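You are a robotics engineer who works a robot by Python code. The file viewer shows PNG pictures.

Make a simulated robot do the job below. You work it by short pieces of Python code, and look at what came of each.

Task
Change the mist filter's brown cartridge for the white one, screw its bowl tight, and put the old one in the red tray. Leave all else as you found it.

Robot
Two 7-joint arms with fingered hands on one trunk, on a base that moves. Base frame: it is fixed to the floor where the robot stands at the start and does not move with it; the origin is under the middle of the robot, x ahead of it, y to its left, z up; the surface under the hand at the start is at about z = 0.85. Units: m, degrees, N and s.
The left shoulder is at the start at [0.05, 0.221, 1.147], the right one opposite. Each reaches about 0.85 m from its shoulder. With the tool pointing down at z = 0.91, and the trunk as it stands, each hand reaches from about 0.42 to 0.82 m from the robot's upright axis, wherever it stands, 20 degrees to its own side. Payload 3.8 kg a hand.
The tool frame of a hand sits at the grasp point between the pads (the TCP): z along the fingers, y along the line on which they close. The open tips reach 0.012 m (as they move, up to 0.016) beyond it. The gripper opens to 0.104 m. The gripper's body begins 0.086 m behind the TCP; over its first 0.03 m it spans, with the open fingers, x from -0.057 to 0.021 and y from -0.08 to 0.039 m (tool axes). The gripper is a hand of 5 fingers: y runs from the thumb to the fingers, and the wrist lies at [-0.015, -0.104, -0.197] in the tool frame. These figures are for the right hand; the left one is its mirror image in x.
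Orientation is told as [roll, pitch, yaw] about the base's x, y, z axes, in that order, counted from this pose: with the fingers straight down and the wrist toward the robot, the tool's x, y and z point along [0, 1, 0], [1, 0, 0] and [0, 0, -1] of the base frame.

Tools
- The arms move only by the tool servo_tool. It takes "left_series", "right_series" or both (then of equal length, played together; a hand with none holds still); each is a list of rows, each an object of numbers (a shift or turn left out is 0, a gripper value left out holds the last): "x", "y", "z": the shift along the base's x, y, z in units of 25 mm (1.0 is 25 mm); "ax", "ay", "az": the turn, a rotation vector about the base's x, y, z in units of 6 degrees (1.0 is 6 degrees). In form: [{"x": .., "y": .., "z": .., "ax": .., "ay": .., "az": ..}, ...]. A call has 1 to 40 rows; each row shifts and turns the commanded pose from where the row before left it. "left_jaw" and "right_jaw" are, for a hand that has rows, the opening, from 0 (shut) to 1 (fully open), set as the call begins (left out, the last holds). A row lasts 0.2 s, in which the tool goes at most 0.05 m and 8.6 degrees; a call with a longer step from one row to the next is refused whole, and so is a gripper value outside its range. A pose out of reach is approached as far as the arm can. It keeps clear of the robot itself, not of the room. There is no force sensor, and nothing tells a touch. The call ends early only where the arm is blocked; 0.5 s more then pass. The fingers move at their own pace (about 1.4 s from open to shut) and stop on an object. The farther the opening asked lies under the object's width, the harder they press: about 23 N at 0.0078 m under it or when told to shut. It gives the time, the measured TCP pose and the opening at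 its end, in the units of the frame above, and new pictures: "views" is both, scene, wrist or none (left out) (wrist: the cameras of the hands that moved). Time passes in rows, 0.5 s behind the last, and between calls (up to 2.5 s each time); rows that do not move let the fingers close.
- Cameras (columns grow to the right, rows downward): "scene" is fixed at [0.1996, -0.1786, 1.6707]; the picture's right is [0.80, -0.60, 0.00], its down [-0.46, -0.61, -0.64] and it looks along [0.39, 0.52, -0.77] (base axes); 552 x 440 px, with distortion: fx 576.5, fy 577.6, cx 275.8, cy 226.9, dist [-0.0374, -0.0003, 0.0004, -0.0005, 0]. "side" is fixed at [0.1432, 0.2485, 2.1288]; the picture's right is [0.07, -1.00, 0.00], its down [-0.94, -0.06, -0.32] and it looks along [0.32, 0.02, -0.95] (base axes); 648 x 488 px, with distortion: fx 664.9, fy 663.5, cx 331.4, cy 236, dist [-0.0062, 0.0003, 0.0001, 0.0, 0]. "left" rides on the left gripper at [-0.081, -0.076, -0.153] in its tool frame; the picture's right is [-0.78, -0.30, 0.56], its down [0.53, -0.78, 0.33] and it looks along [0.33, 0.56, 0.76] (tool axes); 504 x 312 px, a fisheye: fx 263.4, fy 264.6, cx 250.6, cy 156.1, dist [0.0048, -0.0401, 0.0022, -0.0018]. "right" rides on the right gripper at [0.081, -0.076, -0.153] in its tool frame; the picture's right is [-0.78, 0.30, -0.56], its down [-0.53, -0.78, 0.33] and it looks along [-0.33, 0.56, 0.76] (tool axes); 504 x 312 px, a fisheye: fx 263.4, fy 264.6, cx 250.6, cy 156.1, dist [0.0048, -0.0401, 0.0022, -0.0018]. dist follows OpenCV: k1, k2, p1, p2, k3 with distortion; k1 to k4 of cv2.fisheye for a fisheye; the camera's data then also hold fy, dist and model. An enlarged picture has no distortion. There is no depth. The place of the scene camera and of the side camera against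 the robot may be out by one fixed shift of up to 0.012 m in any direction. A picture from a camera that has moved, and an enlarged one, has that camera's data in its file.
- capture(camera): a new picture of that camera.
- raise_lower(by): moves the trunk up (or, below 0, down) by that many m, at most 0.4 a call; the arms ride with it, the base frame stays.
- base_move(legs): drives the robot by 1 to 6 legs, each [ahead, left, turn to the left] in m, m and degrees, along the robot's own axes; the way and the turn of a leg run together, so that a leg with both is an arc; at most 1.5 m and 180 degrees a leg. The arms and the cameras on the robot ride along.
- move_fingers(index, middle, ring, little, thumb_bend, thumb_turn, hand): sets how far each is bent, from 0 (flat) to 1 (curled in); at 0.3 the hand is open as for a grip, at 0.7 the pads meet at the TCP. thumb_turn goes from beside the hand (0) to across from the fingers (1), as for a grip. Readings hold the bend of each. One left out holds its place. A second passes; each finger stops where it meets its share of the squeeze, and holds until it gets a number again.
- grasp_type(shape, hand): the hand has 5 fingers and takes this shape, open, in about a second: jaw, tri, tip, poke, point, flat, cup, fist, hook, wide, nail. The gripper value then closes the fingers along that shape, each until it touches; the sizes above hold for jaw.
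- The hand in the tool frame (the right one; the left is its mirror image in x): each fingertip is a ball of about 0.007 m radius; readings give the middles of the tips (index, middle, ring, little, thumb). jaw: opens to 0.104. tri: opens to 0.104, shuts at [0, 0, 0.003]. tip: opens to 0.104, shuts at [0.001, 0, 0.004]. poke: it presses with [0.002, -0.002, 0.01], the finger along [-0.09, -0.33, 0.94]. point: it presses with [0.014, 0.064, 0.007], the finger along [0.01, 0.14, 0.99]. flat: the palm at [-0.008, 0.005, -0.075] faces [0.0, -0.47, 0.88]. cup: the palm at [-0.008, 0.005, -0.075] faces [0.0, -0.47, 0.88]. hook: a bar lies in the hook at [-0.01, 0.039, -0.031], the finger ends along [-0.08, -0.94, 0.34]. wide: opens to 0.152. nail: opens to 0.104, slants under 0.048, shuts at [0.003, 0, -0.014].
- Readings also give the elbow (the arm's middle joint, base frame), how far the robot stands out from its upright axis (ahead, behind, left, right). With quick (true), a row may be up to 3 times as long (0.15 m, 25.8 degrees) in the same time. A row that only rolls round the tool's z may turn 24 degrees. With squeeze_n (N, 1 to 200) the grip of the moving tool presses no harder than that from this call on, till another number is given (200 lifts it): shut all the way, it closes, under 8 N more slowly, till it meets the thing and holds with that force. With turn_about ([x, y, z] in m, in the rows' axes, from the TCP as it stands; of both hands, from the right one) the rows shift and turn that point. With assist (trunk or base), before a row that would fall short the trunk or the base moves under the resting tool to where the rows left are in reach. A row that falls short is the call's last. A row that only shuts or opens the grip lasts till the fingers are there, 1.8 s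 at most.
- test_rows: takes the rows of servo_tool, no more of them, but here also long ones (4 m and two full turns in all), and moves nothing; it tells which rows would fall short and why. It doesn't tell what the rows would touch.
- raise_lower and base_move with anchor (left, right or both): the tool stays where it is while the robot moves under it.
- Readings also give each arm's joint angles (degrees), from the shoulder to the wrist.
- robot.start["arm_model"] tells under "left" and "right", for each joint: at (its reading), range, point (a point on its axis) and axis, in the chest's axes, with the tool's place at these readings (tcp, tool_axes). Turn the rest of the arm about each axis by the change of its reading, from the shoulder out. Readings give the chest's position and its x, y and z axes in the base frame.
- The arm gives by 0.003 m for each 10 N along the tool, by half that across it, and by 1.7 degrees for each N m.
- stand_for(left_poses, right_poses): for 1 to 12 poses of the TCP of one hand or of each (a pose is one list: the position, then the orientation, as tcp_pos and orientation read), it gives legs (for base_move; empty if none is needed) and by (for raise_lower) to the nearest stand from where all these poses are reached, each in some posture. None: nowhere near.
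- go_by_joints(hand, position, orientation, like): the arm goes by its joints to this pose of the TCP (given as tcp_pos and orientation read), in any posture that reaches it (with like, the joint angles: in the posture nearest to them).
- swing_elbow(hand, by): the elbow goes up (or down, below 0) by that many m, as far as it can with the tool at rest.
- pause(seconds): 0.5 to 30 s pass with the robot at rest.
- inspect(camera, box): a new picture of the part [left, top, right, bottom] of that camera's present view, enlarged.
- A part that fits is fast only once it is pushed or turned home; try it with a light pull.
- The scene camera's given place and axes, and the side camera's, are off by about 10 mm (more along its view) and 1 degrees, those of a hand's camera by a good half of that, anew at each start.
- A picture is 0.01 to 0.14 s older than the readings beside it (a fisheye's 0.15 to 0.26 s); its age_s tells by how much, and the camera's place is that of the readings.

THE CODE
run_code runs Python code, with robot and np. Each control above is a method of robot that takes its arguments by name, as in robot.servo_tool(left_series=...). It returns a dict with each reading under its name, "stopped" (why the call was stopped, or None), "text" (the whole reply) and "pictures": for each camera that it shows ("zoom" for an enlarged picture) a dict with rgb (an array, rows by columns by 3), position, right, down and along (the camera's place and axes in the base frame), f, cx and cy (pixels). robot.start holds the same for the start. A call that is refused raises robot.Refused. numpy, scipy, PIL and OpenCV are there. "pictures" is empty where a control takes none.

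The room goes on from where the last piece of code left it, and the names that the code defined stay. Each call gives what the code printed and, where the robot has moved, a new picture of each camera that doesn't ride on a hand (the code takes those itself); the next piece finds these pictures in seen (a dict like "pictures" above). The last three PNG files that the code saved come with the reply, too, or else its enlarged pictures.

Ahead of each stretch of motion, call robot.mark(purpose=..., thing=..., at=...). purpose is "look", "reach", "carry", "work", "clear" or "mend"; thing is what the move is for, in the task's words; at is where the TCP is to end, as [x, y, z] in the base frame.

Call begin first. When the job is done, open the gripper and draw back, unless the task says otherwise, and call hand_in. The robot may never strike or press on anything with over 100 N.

Request:
begin()

```text
The code runs in /workdir/runs/start0.
time_s: 0.0
left_tcp_pos: [0.4575, 0.345, 1.1412]
left_orientation: [0.0, -0.1, -0.1]
left_width: 0.1036
left_shape: jaw
left_bend: [0.3, 0.3, 0.3, 0.3, 0.3, 0.97]
left_fingertips: [[-0.006, 0.0582, 0.0032], [0.0113, 0.0589, 0.0036], [0.0281, 0.0595, -0.0002], [0.0428, 0.0571, -0.0197], [0.0003, -0.0592, 0.0018]]
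left_joint angles: [59.9, 59.6, -5.4, 115.2, 66.7, -111.5, 26.2]
left_elbow: [0.183, 0.4745, 1.0754]
right_tcp_pos: [0.5423, -0.0813, 1.129]
right_orientation: [0.0, 0.0, -0.1]
right_width: 0.1038
right_shape: jaw
right_bend: [0.3, 0.3, 0.3, 0.3, 0.3, 0.97]
right_fingertips: [[0.006, 0.058, 0.0033], [-0.0105, 0.0594, 0.0038], [-0.0286, 0.0589, 0.0001], [-0.0431, 0.0568, -0.0191], [-0.0008, -0.0583, 0.0022]]
right_joint angles: [98.9, 31.9, -60.8, 100.0, -118.9, 101.8, -122.9]
right_elbow: [0.3113, -0.3545, 1.1653]
trunk travel left (down, up): [-0.225, 0.231]
robot x, y, heading: [-0.0004, 0.0034, -0.0]
stands out: [0.618, 0.316, 0.549, 0.429]
chest position: [0.012, -0.0005, 1.1517]
chest axes: [[0.99, 0.0, -0.1411], [0.0, 1.0, -0.0001], [0.1411, 0.0001, 0.99]]
at 0 s; pictures: scene, side
```

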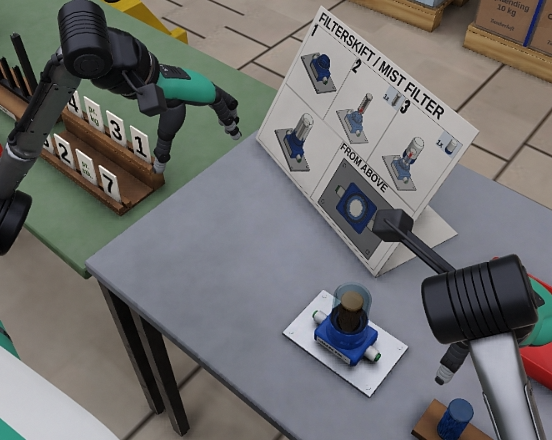

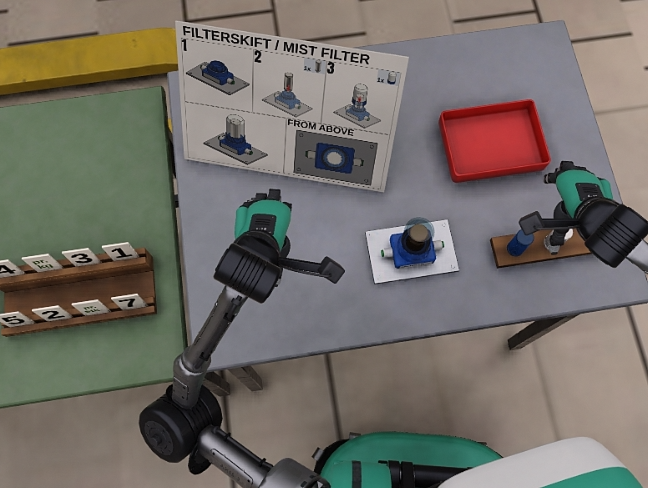

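```python
print(robot.start.keys())
print(robot.start['text'] if 'text' in robot.start else '')
print(robot.start['arm_model'])
from PIL import Image
def save(p,name,scale=1):
    im=Image.fromarray(p['rgb'] if isinstance(p,dict) else p)
    if scale!=1: im=im.resize((int(im.width*scale),int(im.height*scale)),Image.LANCZOS)
    im.save(name)
r=robot.inspect(camera='side',box=[170,15,410,195]); save(r['pictures']['zoom'],'a.png'); print(r['text'])
r=robot.inspect(camera='scene',box=[275,265,415,405]); save(r['pictures']['zoom'],'b.png')
r=robot.inspect(camera='side',box=[480,190,620,290]); save(r['pictures']['zoom'],'c.png')
print({k:v for k,v in r['pictures']['zoom'].items() if k!='rgb'}, r['pictures']['zoom']['rgb'].shape)
```

```text
dict_keys(['stopped', 'text', 'time_s', 'left_tcp_pos', 'left_orientation', 'left_width', 'left_shape', 'left_bend', 'left_fingertips', 'left_joint angles', 'left_elbow', 'right_tcp_pos', 'right_orientation', 'right_width', 'right_shape', 'right_bend', 'right_fingertips', 'right_joint angles', 'right_elbow', 'trunk travel left (down, up)', 'robot x, y, heading', 'stands out', 'chest position', 'chest axes', 'pictures', 'arm_model'])
time_s: 0.0
left_tcp_pos: [0.4575, 0.345, 1.1412]
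left_orientation: [0.0, -0.1, -0.1]
left_width: 0.1036
left_shape: jaw
left_bend: [0.3, 0.3, 0.3, 0.3, 0.3, 0.97]
left_fingertips: [[-0.006, 0.0582, 0.0032], [0.0113, 0.0589, 0.0036], [0.0281, 0.0595, -0.0002], [0.0428, 0.0571, -0.0197], [0.0003, -0.0592, 0.0018]]
left_joint angles: [59.9, 59.6, -5.4, 115.2, 66.7, -111.5, 26.2]
left_elbow: [0.183, 0.4745, 1.0754]
right_tcp_pos: [0.5423, -0.0813, 1.129]
right_orientation: [0.0, 0.0, -0.1]
right_width: 0.1038
right_shape: jaw
right_bend: [0.3, 0.3, 0.3, 0.3, 0.3, 0.97]
right_fingertips: [[0.006, 0.058, 0.0033], [-0.0105, 0.0594, 0.0038], [-0.0286, 0.0589, 0.0001], [-0.0431, 0.0568, -0.0191], [-0.0008, -0.0583, 0.0022]]
right_joint angles: [98.9, 31.9, -60.8, 100.0, -118.9, 101.8, -122.9]
right_elbow: [0.3113, -0.3545, 1.1653]
trunk travel left (down, up): [-0.225, 0.231]
robot x, y, heading: [-0.0004, 0.0034, -0.0]
stands out: [0.618, 0.316, 0.549, 0.429]
chest position: [0.012, -0.0005, 1.1517]
chest axes: [[0.99, 0.0, -0.1411], [0.0, 1.0, -0.0001], [0.1411, 0.0001, 0.99]]
{'left': {'at': [59.88, 59.64, -5.38, 115.16, 66.73, -111.54, 26.15], 'range': [[-66.0, 170.0], [-23.0, 147.0], [-147.0, 147.0], [2.0, 144.0], [-164.0, 164.0], [-115.0, 115.0], [-172.0, 172.0]], 'point': [[0.0397, 0.152, 0.0002], [0.0397, 0.221, 0.0002], [0.078, 0.2966, -0.022], [0.1842, 0.4716, -0.0495], [0.2376, 0.4511, 0.0433], [0.3111, 0.3597, 0.233], [0.35, 0.3597, 0.1942]], 'axis': [[0.0, -1.0, -0.0001], [0.5016, -0.0001, 0.8651], [-0.4372, -0.8629, 0.2535], [0.6962, -0.5031, -0.512], [-0.3294, 0.4098, -0.8506], [-0.3109, -0.8977, -0.3121], [-0.7083, -0.0001, 0.7059]], 'slides': [False, False, False, False, False, False, False], 'tcp': [0.4423, 0.3447, 0.0525], 'tool_axes': [[-0.0003, 1.0, -0.0001], [0.99, 0.0003, 0.1409], [0.1409, -0.0001, -0.99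]]}, 'right': {'at': [98.86, 31.9, -60.85, 99.96, -118.93, 101.84, -122.92], 'range': [[-66.0, 170.0], [-23.0, 147.0], [-147.0, 147.0], [2.0, 144.0], [-164.0, 164.0], [-115.0, 115.0], [-172.0, 172.0]], 'point': [[0.0397, -0.1522, 0.0002], [0.0397, -0.2212, 0.0002], [0.1132, -0.2675, 0.0117], [0.2959, -0.3536, 0.0548], [0.3464, -0.2789, 0.1162], [0.3977, -0.0957, 0.2325], [0.4366, -0.0957, 0.1937]], 'axis': [[0.0, -1.0, -0.0001], [0.1543, 0.0001, -0.988], [0.8388, -0.5284, 0.131], [-0.3891, -0.4137, 0.8231], [0.2299, 0.8216, 0.5216], [-0.5924, 0.5434, -0.5948], [0.7085, 0.0, -0.7057]], 'slides': [False, False, False, False, False, False, False], 'tcp': [0.5289, -0.0807, 0.052], 'tool_axes': [[0.0, 1.0, 0.0], [0.99, 0.0, 0.1411], [0.1411, 0.0, -0.99]]}}
2.70 times; it has an f, cx and cy of its own
{'position': array([0.1432, 0.2485, 2.1288]), 'right': array([ 0.0684, -0.9977,  0.    ]), 'down': array([-0.9448, -0.0648, -0.3213]), 'along': array([ 0.3206,  0.022 , -0.947 ]), 'f': 3070.1, 'cx': -686.3, 'cy': 225.2, 'age_s': 0.106} (488, 648, 3)
at 0 s; pictures: a.png, b.png, c.png
```

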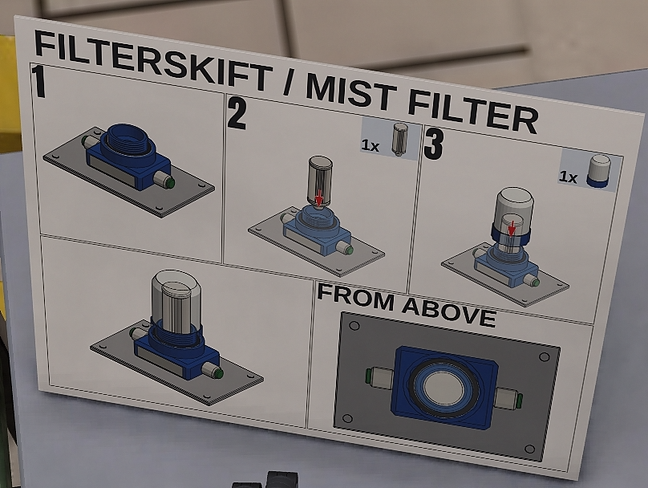

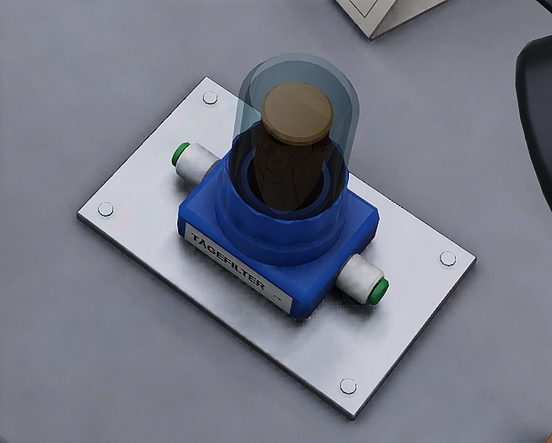

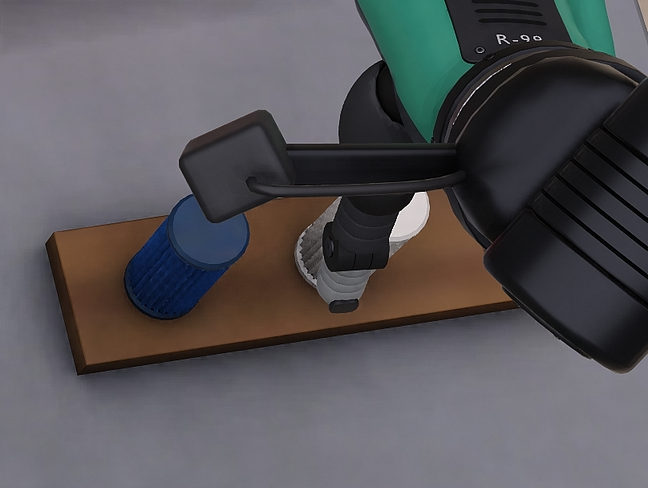

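```python
r=robot.inspect(camera='side',box=[360,195,468,295]); save(r['pictures']['zoom'],'a.png'); zs=r['pictures']['zoom']
r=robot.capture(camera='right'); R0=r['pictures']['right']; save(R0,'b.png',2); print({k:v for k,v in R0.items() if k!='rgb'})
r=robot.capture(camera='left'); L0=r['pictures']['left']; save(L0,'c.png',2); print({k:v for k,v in L0.items() if k!='rgb'})
for c in robot.start['pictures']: print(c,{k:v for k,v in robot.start['pictures'][c].items() if k!='rgb'})
```

```text
{'position': array([4.653e-01, 3.000e-04, 1.281e+00]), 'right': array([ 0.2944, -0.777 ,  0.5564]), 'down': array([-0.7777, -0.5332, -0.333 ]), 'along': array([ 0.5554, -0.3347, -0.7612]), 'f': 263.4, 'cx': 250.6, 'cy': 156.1, 'fy': 264.6, 'dist': array([ 0.0048, -0.0401,  0.0022, -0.0018]), 'model': 'fisheye', 'age_s': 0.173}
{'position': array([0.3809, 0.2636, 1.2925]), 'right': array([-0.2962, -0.7764, -0.5564]), 'down': array([-0.7773,  0.5344, -0.3319]), 'along': array([ 0.5549,  0.3342, -0.7618]), 'f': 263.4, 'cx': 250.6, 'cy': 156.1, 'fy': 264.6, 'dist': array([ 0.0048, -0.0401,  0.0022, -0.0018]), 'model': 'fisheye', 'age_s': 0.259}
scene {'position': array([ 0.1996, -0.1786,  1.6707]), 'right': array([ 0.8007, -0.599 ,  0.    ]), 'down': array([-0.4584, -0.6128, -0.6437]), 'along': array([ 0.3856,  0.5155, -0.7652]), 'f': 576.5, 'cx': 275.8, 'cy': 226.9, 'fy': 577.6, 'dist': array([-0.0374, -0.0003,  0.0004, -0.0005,  0.    ]), 'model': 'radial', 'age_s': 0.103}
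right {'position': array([4.653e-01, 3.000e-04, 1.281e+00]), 'right': array([ 0.2944, -0.777 ,  0.5564]), 'down': array([-0.7777, -0.5332, -0.333 ]), 'along': array([ 0.5554, -0.3347, -0.7612]), 'f': 263.4, 'cx': 250.6, 'cy': 156.1, 'fy': 264.6, 'dist': array([ 0.0048, -0.0401,  0.0022, -0.0018]), 'model': 'fisheye', 'age_s': 0.173}
left {'position': array([0.3809, 0.2636, 1.2925]), 'right': array([-0.2962, -0.7764, -0.5564]), 'down': array([-0.7773,  0.5344, -0.3319]), 'along': array([ 0.5549,  0.3342, -0.7618]), 'f': 263.4, 'cx': 250.6, 'cy': 156.1, 'fy': 264.6, 'dist': array([ 0.0048, -0.0401,  0.0022, -0.0018]), 'model': 'fisheye', 'age_s': 0.259}
side {'position': array([0.1432, 0.2485, 2.1288]), 'right': array([ 0.0684, -0.9977,  0.    ]), 'down': array([-0.9448, -0.0648, -0.3213]), 'along': array([ 0.3206,  0.022 , -0.947 ]), 'f': 664.9, 'cx': 331.4, 'cy': 236.0, 'fy': 663.5, 'dist': array([-0.0062,  0.0003,  0.0001,  0.    ,  0.    ]), 'model': 'radial', 'age_s': 0.106}
at 0 s; pictures: a.png, b.png, c.png
```

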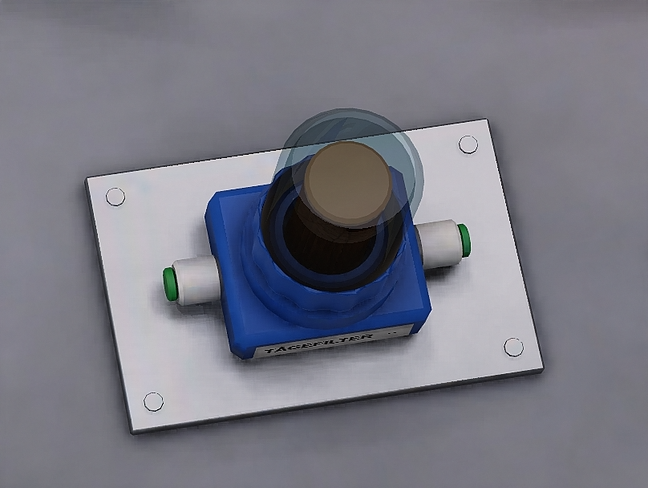

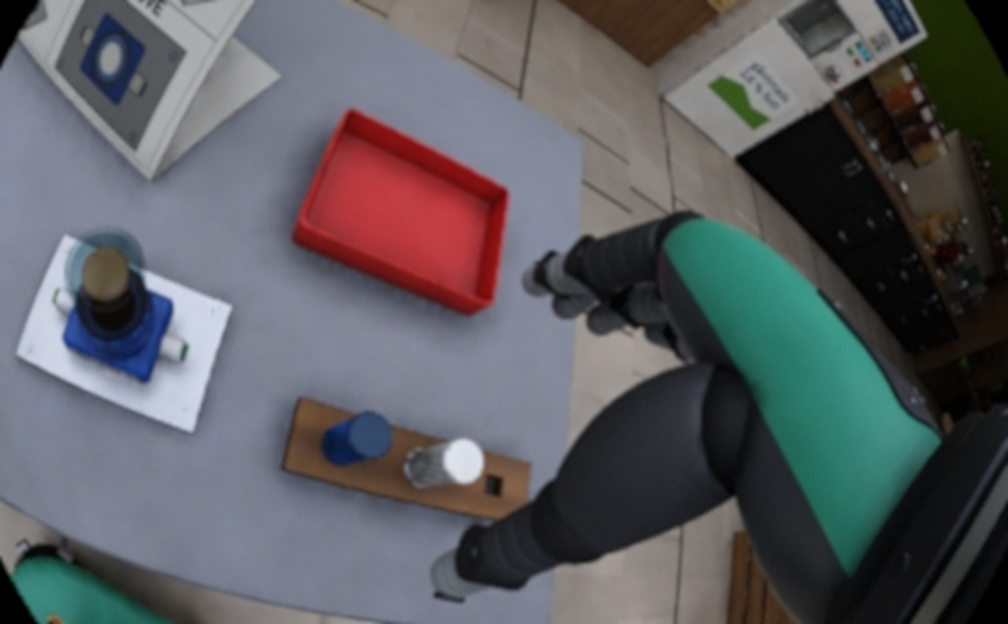

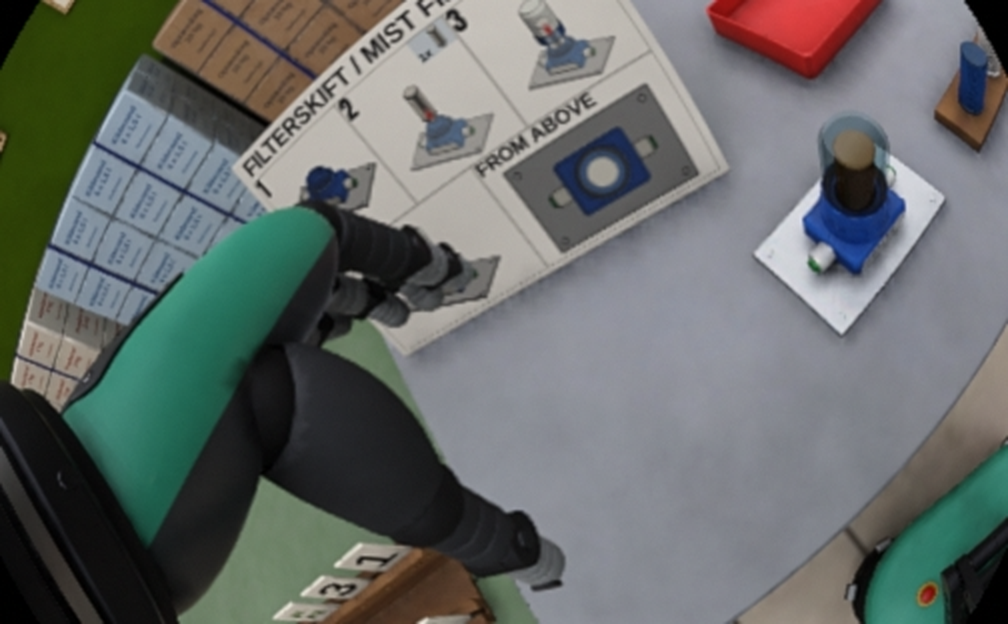

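```python
r=robot.inspect(camera='right',box=[130,185,280,275]); ZR_rack=r['pictures']['zoom']; save(ZR_rack,'a.png',2); print(r['text'],{k:v for k,v in ZR_rack.items() if k!='rgb'},ZR_rack['rgb'].shape)
r=robot.inspect(camera='right',box=[0,105,130,225]); ZR_f=r['pictures']['zoom']; save(ZR_f,'b.png',2);print(r['text'],{k:v for k,v in ZR_f.items() if k!='rgb'},ZR_f['rgb'].shape)
r=robot.inspect(camera='left',box=[365,45,485,175]); ZL_f=r['pictures']['zoom']; save(ZL_f,'c.png',2);print(r['text'],{k:v for k,v in ZL_f.items() if k!='rgb'},ZL_f['rgb'].shape)
```

```text
2.91 times; it has an f, cx and cy of its own {'position': array([4.653e-01, 3.000e-04, 1.281e+00]), 'right': array([ 0.2944, -0.777 ,  0.5564]), 'down': array([-0.7777, -0.5332, -0.333 ]), 'along': array([ 0.5554, -0.3347, -0.7612]), 'f': 767.0, 'cx': 411.4, 'cy': 7.7, 'age_s': 0.173} (504, 504, 3)
1.74 times; it has an f, cx and cy of its own {'position': array([4.653e-01, 3.000e-04, 1.281e+00]), 'right': array([ 0.2944, -0.777 ,  0.5564]), 'down': array([-0.7777, -0.5332, -0.333 ]), 'along': array([ 0.5554, -0.3347, -0.7612]), 'f': 458.3, 'cx': 729.8, 'cy': 224.0, 'age_s': 0.173} (504, 504, 3)
1.88 times; it has an f, cx and cy of its own {'position': array([0.3809, 0.2636, 1.2925]), 'right': array([-0.2962, -0.7764, -0.5564]), 'down': array([-0.7773,  0.5344, -0.3319]), 'along': array([ 0.5549,  0.3342, -0.7618]), 'f': 494.8, 'cx': -230.4, 'cy': 399.3, 'age_s': 0.259} (504, 504, 3)
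at 0 s; pictures: a.png, b.png, c.png
```

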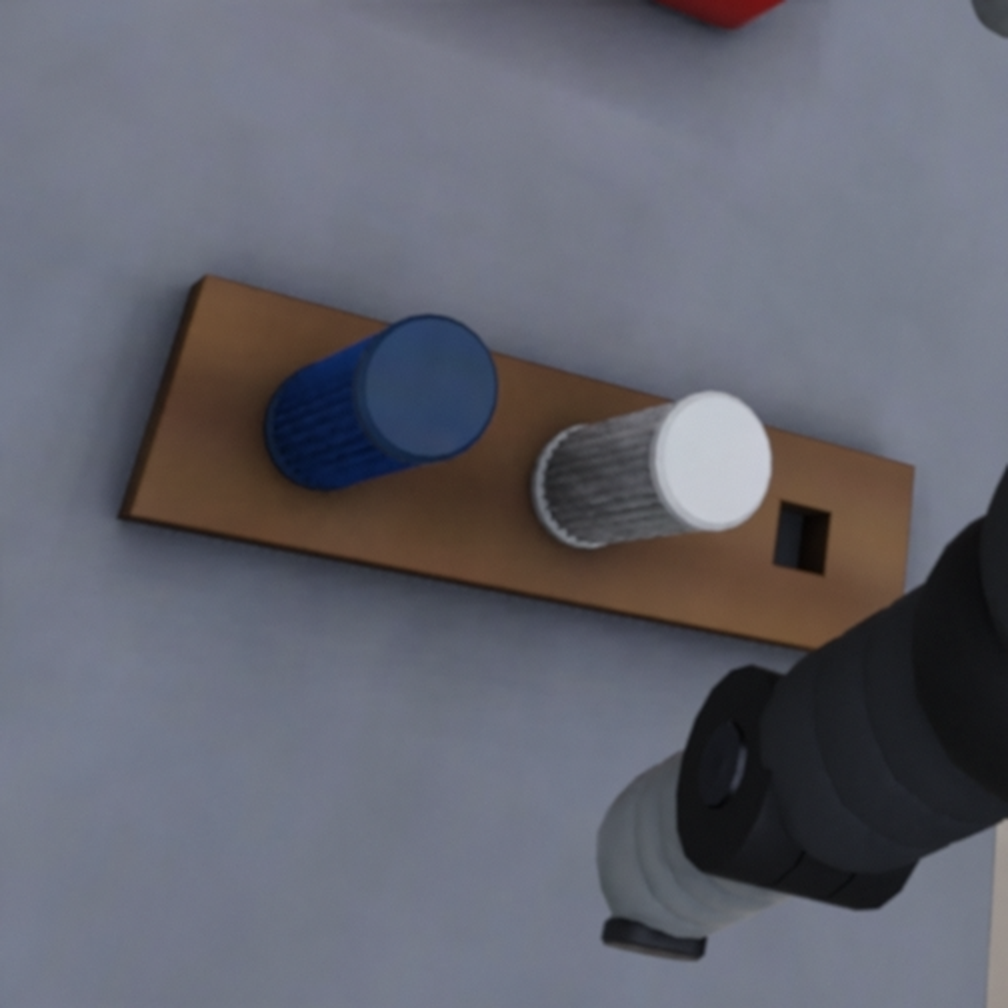

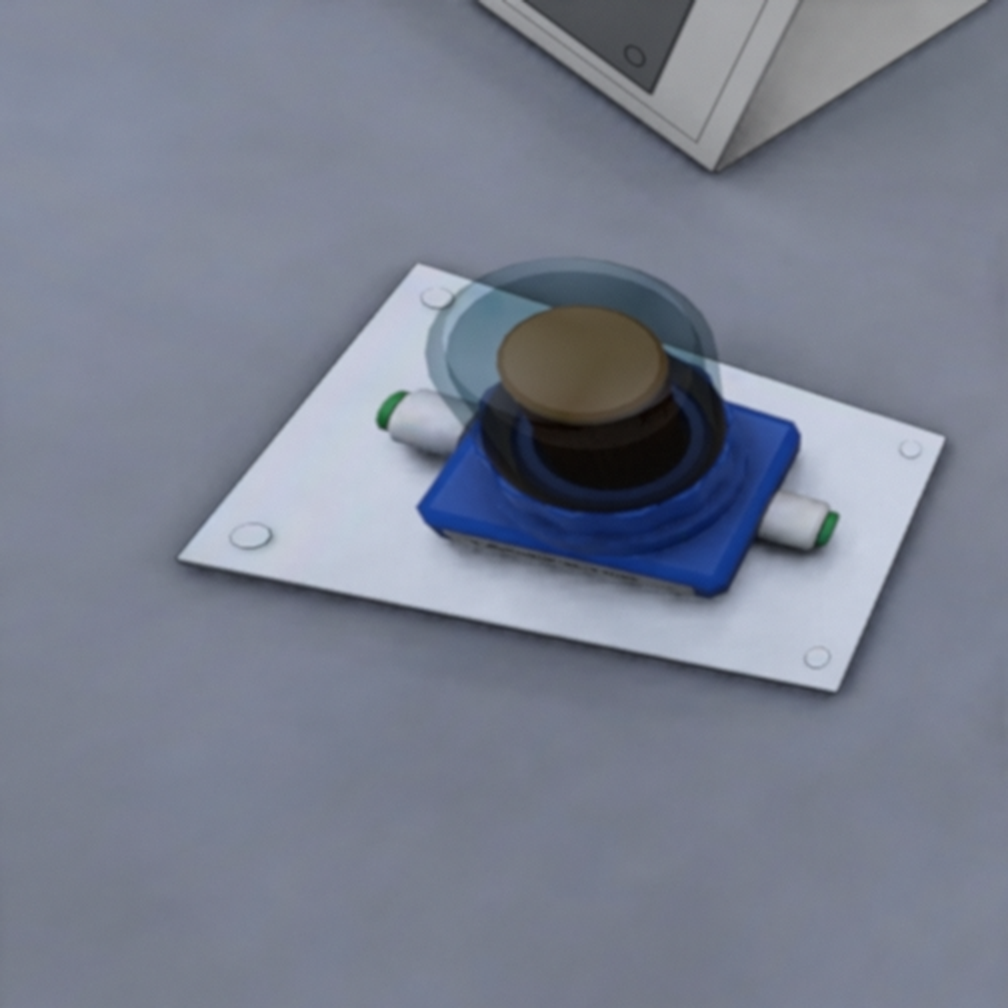

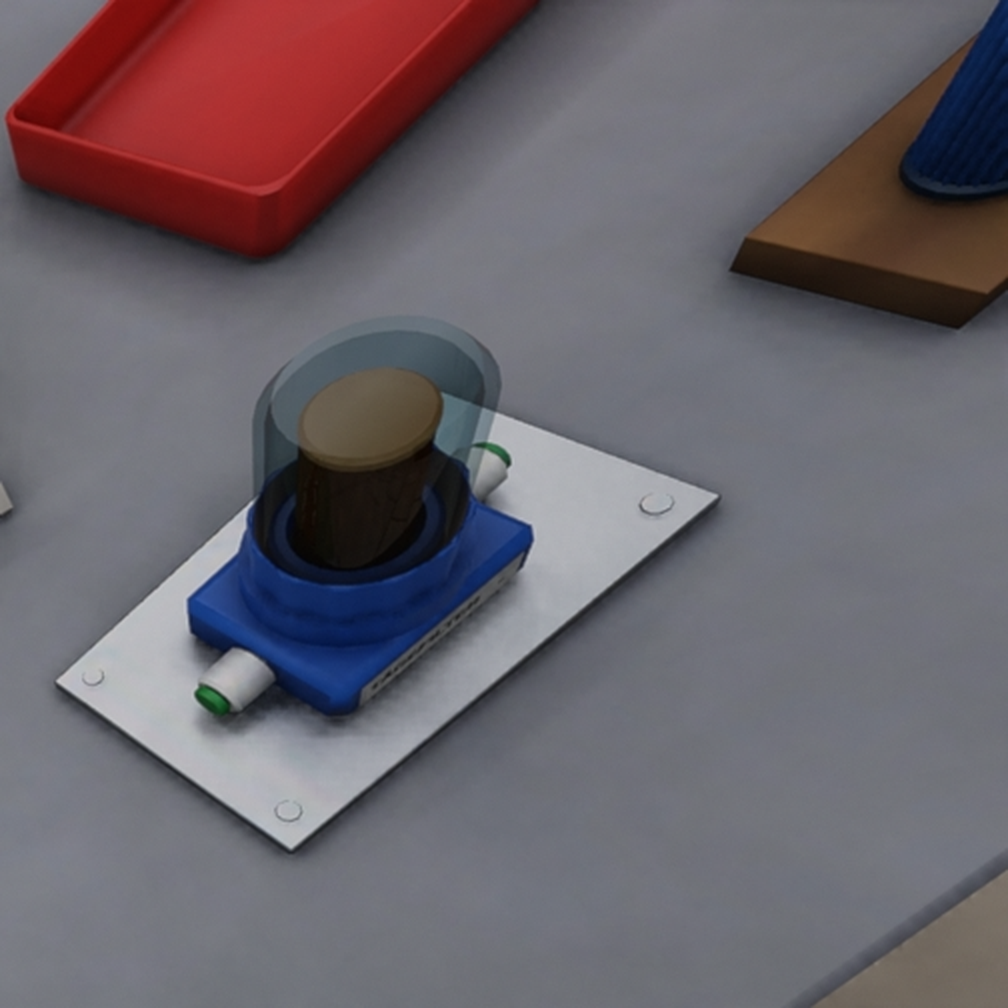

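```python
r=robot.inspect(camera='side',box=[255,50,335,125]); save(r['pictures']['zoom'],'a.png',1.5)
r=robot.inspect(camera='side',box=[325,60,405,135]); save(r['pictures']['zoom'],'b.png',1.5)
r=robot.inspect(camera='side',box=[185,50,275,170]); save(r['pictures']['zoom'],'c.png',1.5)
```

```text
at 0 s; pictures: a.png, b.png, c.png
```

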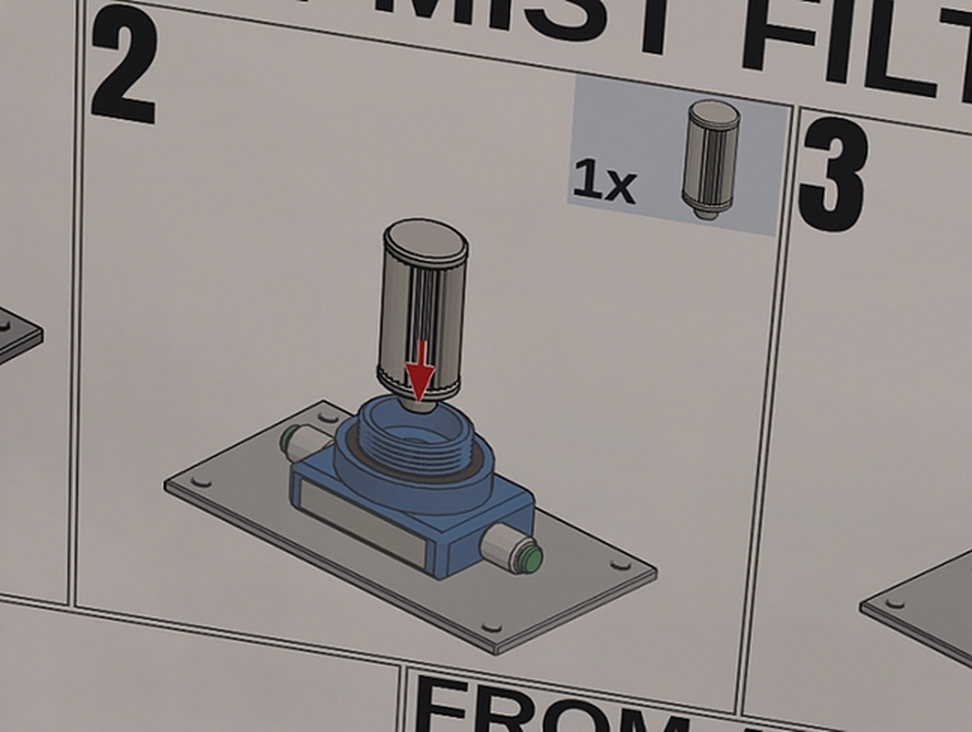

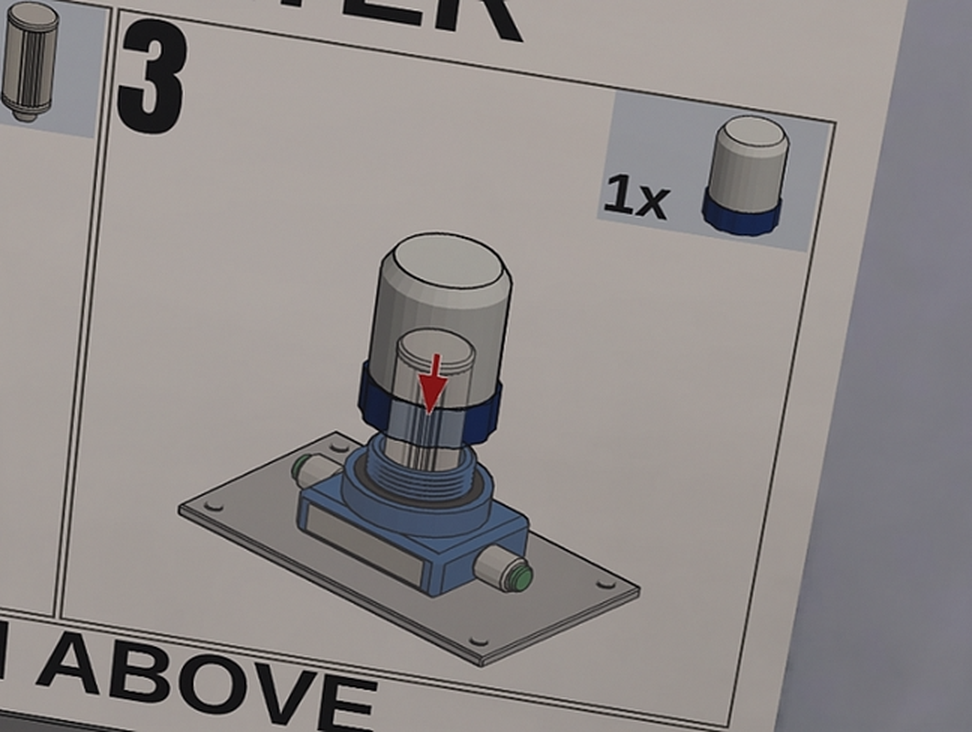

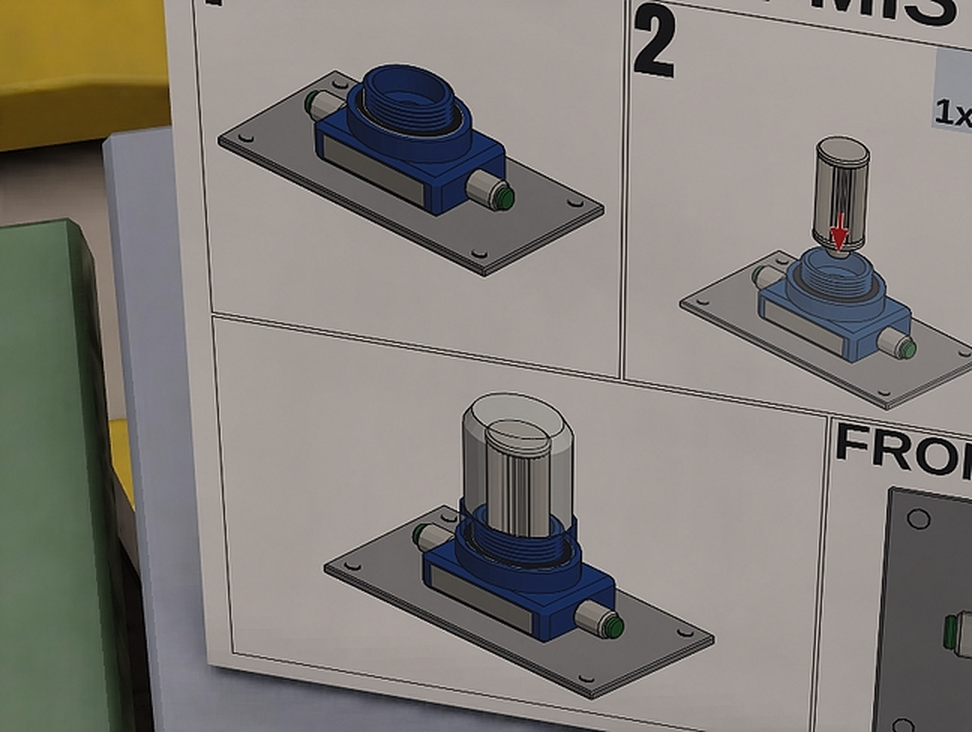

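```python
r=robot.inspect(camera='scene',box=[325,75,410,155]); save(r['pictures']['zoom'],'a.png',1.8)
r=robot.inspect(camera='scene',box=[375,120,470,200]); save(r['pictures']['zoom'],'b.png',1.8)
r=robot.inspect(camera='scene',box=[300,275,392,365]); ZSc=r['pictures']['zoom']; save(ZSc,'c.png',2); print({k:v for k,v in ZSc.items() if k!='rgb'},ZSc['rgb'].shape)
```

```text
{'position': array([ 0.1996, -0.1786,  1.6707]), 'right': array([ 0.8007, -0.599 ,  0.    ]), 'down': array([-0.4584, -0.6128, -0.6437]), 'along': array([ 0.3856,  0.5155, -0.7652]), 'f': 2826.9, 'cx': -69.6, 'cy': -235.5, 'age_s': 0.103} (443, 552, 3)
at 0 s; pictures: a.png, b.png, c.png
```

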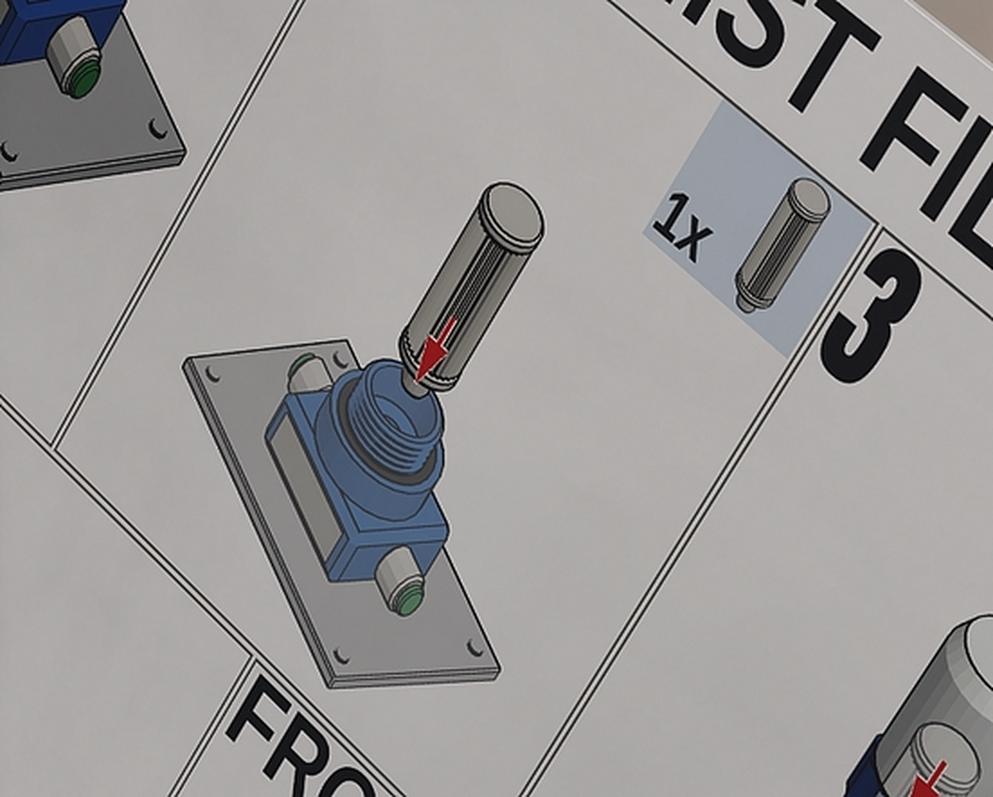

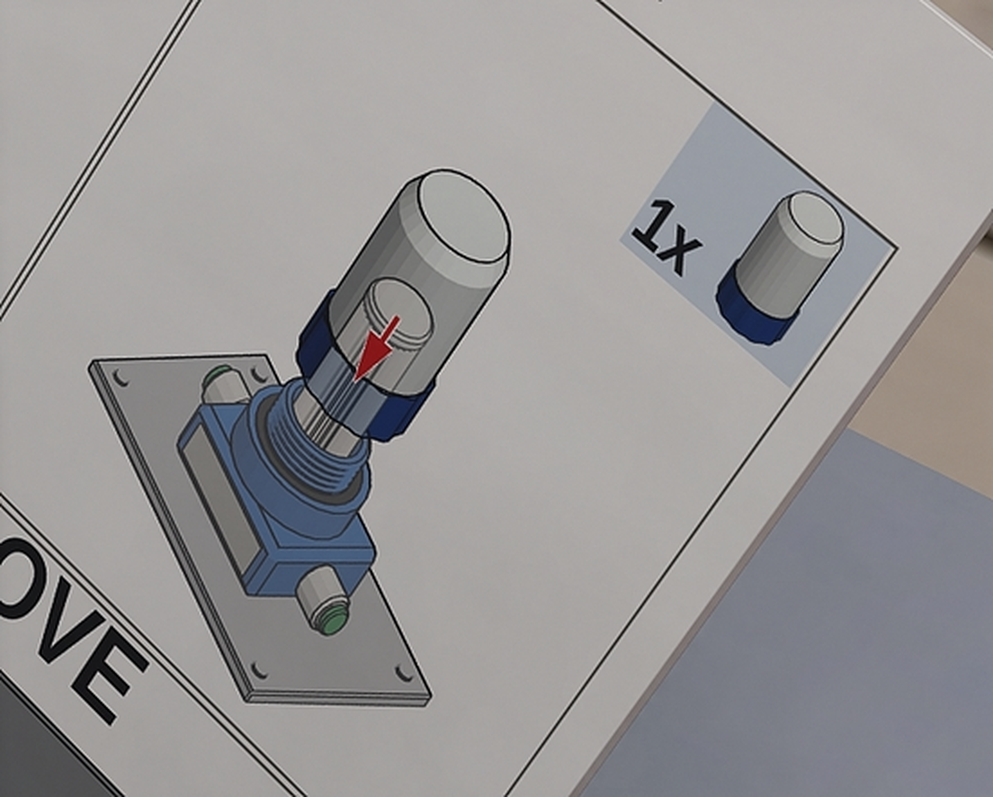

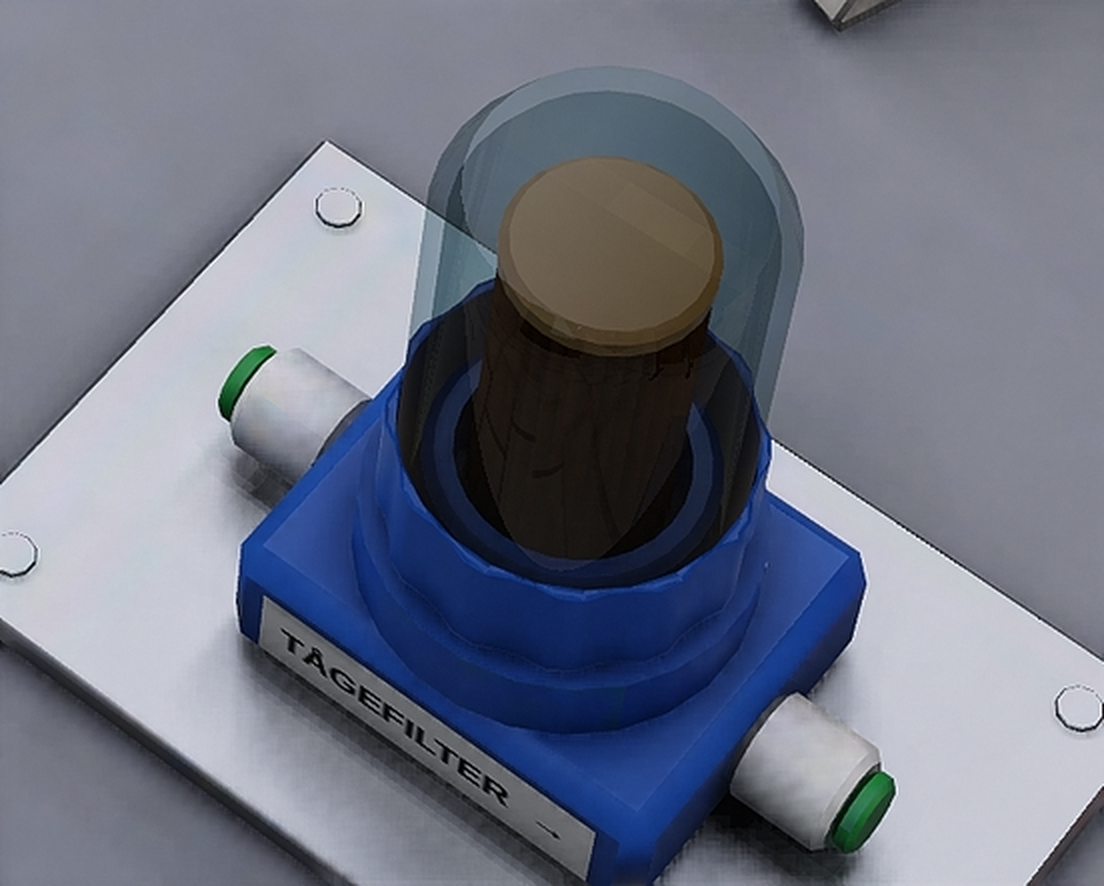

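```python
import numpy as np, cv2
from scipy.spatial.transform import Rotation as Rot
from scipy.optimize import least_squares
np.set_printoptions(precision=4,suppress=True)
def Rcam(p): 
    M=np.array([p['right'],p['down'],p['along']],float).T
    u,s,vt=np.linalg.svd(M); return u@vt
def ray(p,uv,s=1):
    u=(uv[0]+0.5)/s-0.5; v=(uv[1]+0.5)/s-0.5
    if 'model' in p:
        K=np.array([[p['f'],0,p['cx']],[0,p['fy'],p['cy']],[0,0,1]])
        pt=np.array([[[u,v]]],float)
        if p['model']=='fisheye': x=cv2.fisheye.undistortPoints(pt,K,np.array(p['dist']))[0,0]
        else: x=cv2.undistortPoints(pt,K,np.array(p['dist']))[0,0]
    else: x=np.array([(u-p['cx'])/p['f'],(v-p['cy'])/p['f']])
    d=Rcam(p)@np.array([x[0],x[1],1.]); return np.array(p['position'],float),d/np.linalg.norm(d)
def onz(p,uv,z,s=1):
    o,d=ray(p,uv,s); return o+d*(z-o[2])/d[2]
def tri(obs):
    A=np.zeros((3,3));b=np.zeros(3);rs=[]
    for p,uv,s in obs:
        o,d=ray(p,uv,s);M=np.eye(3)-np.outer(d,d);A+=M;b+=M@o;rs.append((o,M))
    X=np.linalg.solve(A,b); return X,np.array([np.linalg.norm(M@(X-o)) for o,M in rs])
def proj(p,X,s=1):
    X=np.atleast_2d(X);c=(X-np.array(p['position']))@Rcam(p)
    if 'model' in p:
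        K=np.array([[p['f'],0,p['cx']],[0,p['fy'],p['cy']],[0,0,1]])
        if p['model']=='fisheye': uv=cv2.fisheye.projectPoints(c[None],np.zeros(3),np.zeros(3),K,np.array(p['dist']))[0][0]
        else: uv=cv2.projectPoints(c,np.zeros(3),np.zeros(3),K,np.array(p['dist']))[0][:,0]
    else: uv=np.stack([c[:,0]/c[:,2]*p['f']+p['cx'],c[:,1]/c[:,2]*p['f']+p['cy']],1)
    return (uv+0.5)*s-0.5
ZSc0=robot.inspect(camera='scene',box=[275,265,415,405])['pictures']['zoom']
O={
'bFL':[(zs,(115,196.5),1),(ZSc0,(210,97.5),1),(ZR_f,(437,297),2),(ZL_f,(93,676),2)],
'bFR':[(zs,(468,144.5),1),(ZSc0,(448,258),1),(ZR_f,(910,448),2)],
'bNR':[(zs,(513.5,347),1),(ZSc0,(348,386),1),(ZR_f,(817,657),2),(ZL_f,(656,503),2)],
'bNL':[(zs,(153,401.5),1),(ZSc0,(105.5,209),1),(ZR_f,(251,535),2),(ZL_f,(288,810),2)],
'top':[(zs,(348,181),1),(ZSc0,(297,110),1),(ZR_f,(583,362),2),(ZL_f,(371,415),2)],
}
for k,o in O.items():
    print(k,*tri(o)); 
    if len(o)==4: print('   hands',*tri(o[2:]),' fixed',*tri(o[:2]))
r=robot.inspect(camera='side',box=[430,90,560,190]); ZS_tray=r['pictures']['zoom']; save(ZS_tray,'a.png',1.5)
r=robot.inspect(camera='right',box=[135,45,265,165]); ZR_tray=r['pictures']['zoom']; save(ZR_tray,'b.png',2)
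r=robot.inspect(camera='scene',box=[400,350,512,440]); ZSc_rack=r['pictures']['zoom']; save(ZSc_rack,'c.png',1.5)
ZS_rack=robot.inspect(camera='side',box=[480,190,620,290])['pictures']['zoom']
```

```text
bFL [0.5791 0.196  0.8656] [0.0028 0.0012 0.0027 0.0029]
   hands [0.5783 0.1946 0.868 ] [0.0025 0.0025]  fixed [0.5809 0.198  0.8607] [0.0015 0.0015]
bFR [0.6108 0.0521 0.8664] [0.0016 0.0024 0.0025]
bNR [0.5261 0.0325 0.8678] [0.0029 0.0016 0.0036 0.0039]
   hands [0.5267 0.0316 0.8673] [0.0036 0.0036]  fixed [0.5262 0.0333 0.8663] [0.0022 0.0022]
bNL [0.4935 0.176  0.8659] [0.0036 0.0017 0.0031 0.0034]
   hands [0.4934 0.1745 0.8682] [0.0029 0.0029]  fixed [0.4949 0.1782 0.8606] [0.0022 0.0022]
top [0.5522 0.1138 0.9777] [0.0021 0.0021 0.0043 0.0023]
   hands [0.5521 0.1123 0.9765] [0.0031 0.0031]  fixed [0.553  0.1152 0.9773] [0.0015 0.0015]
at 0 s; pictures: a.png, b.png, c.png
```

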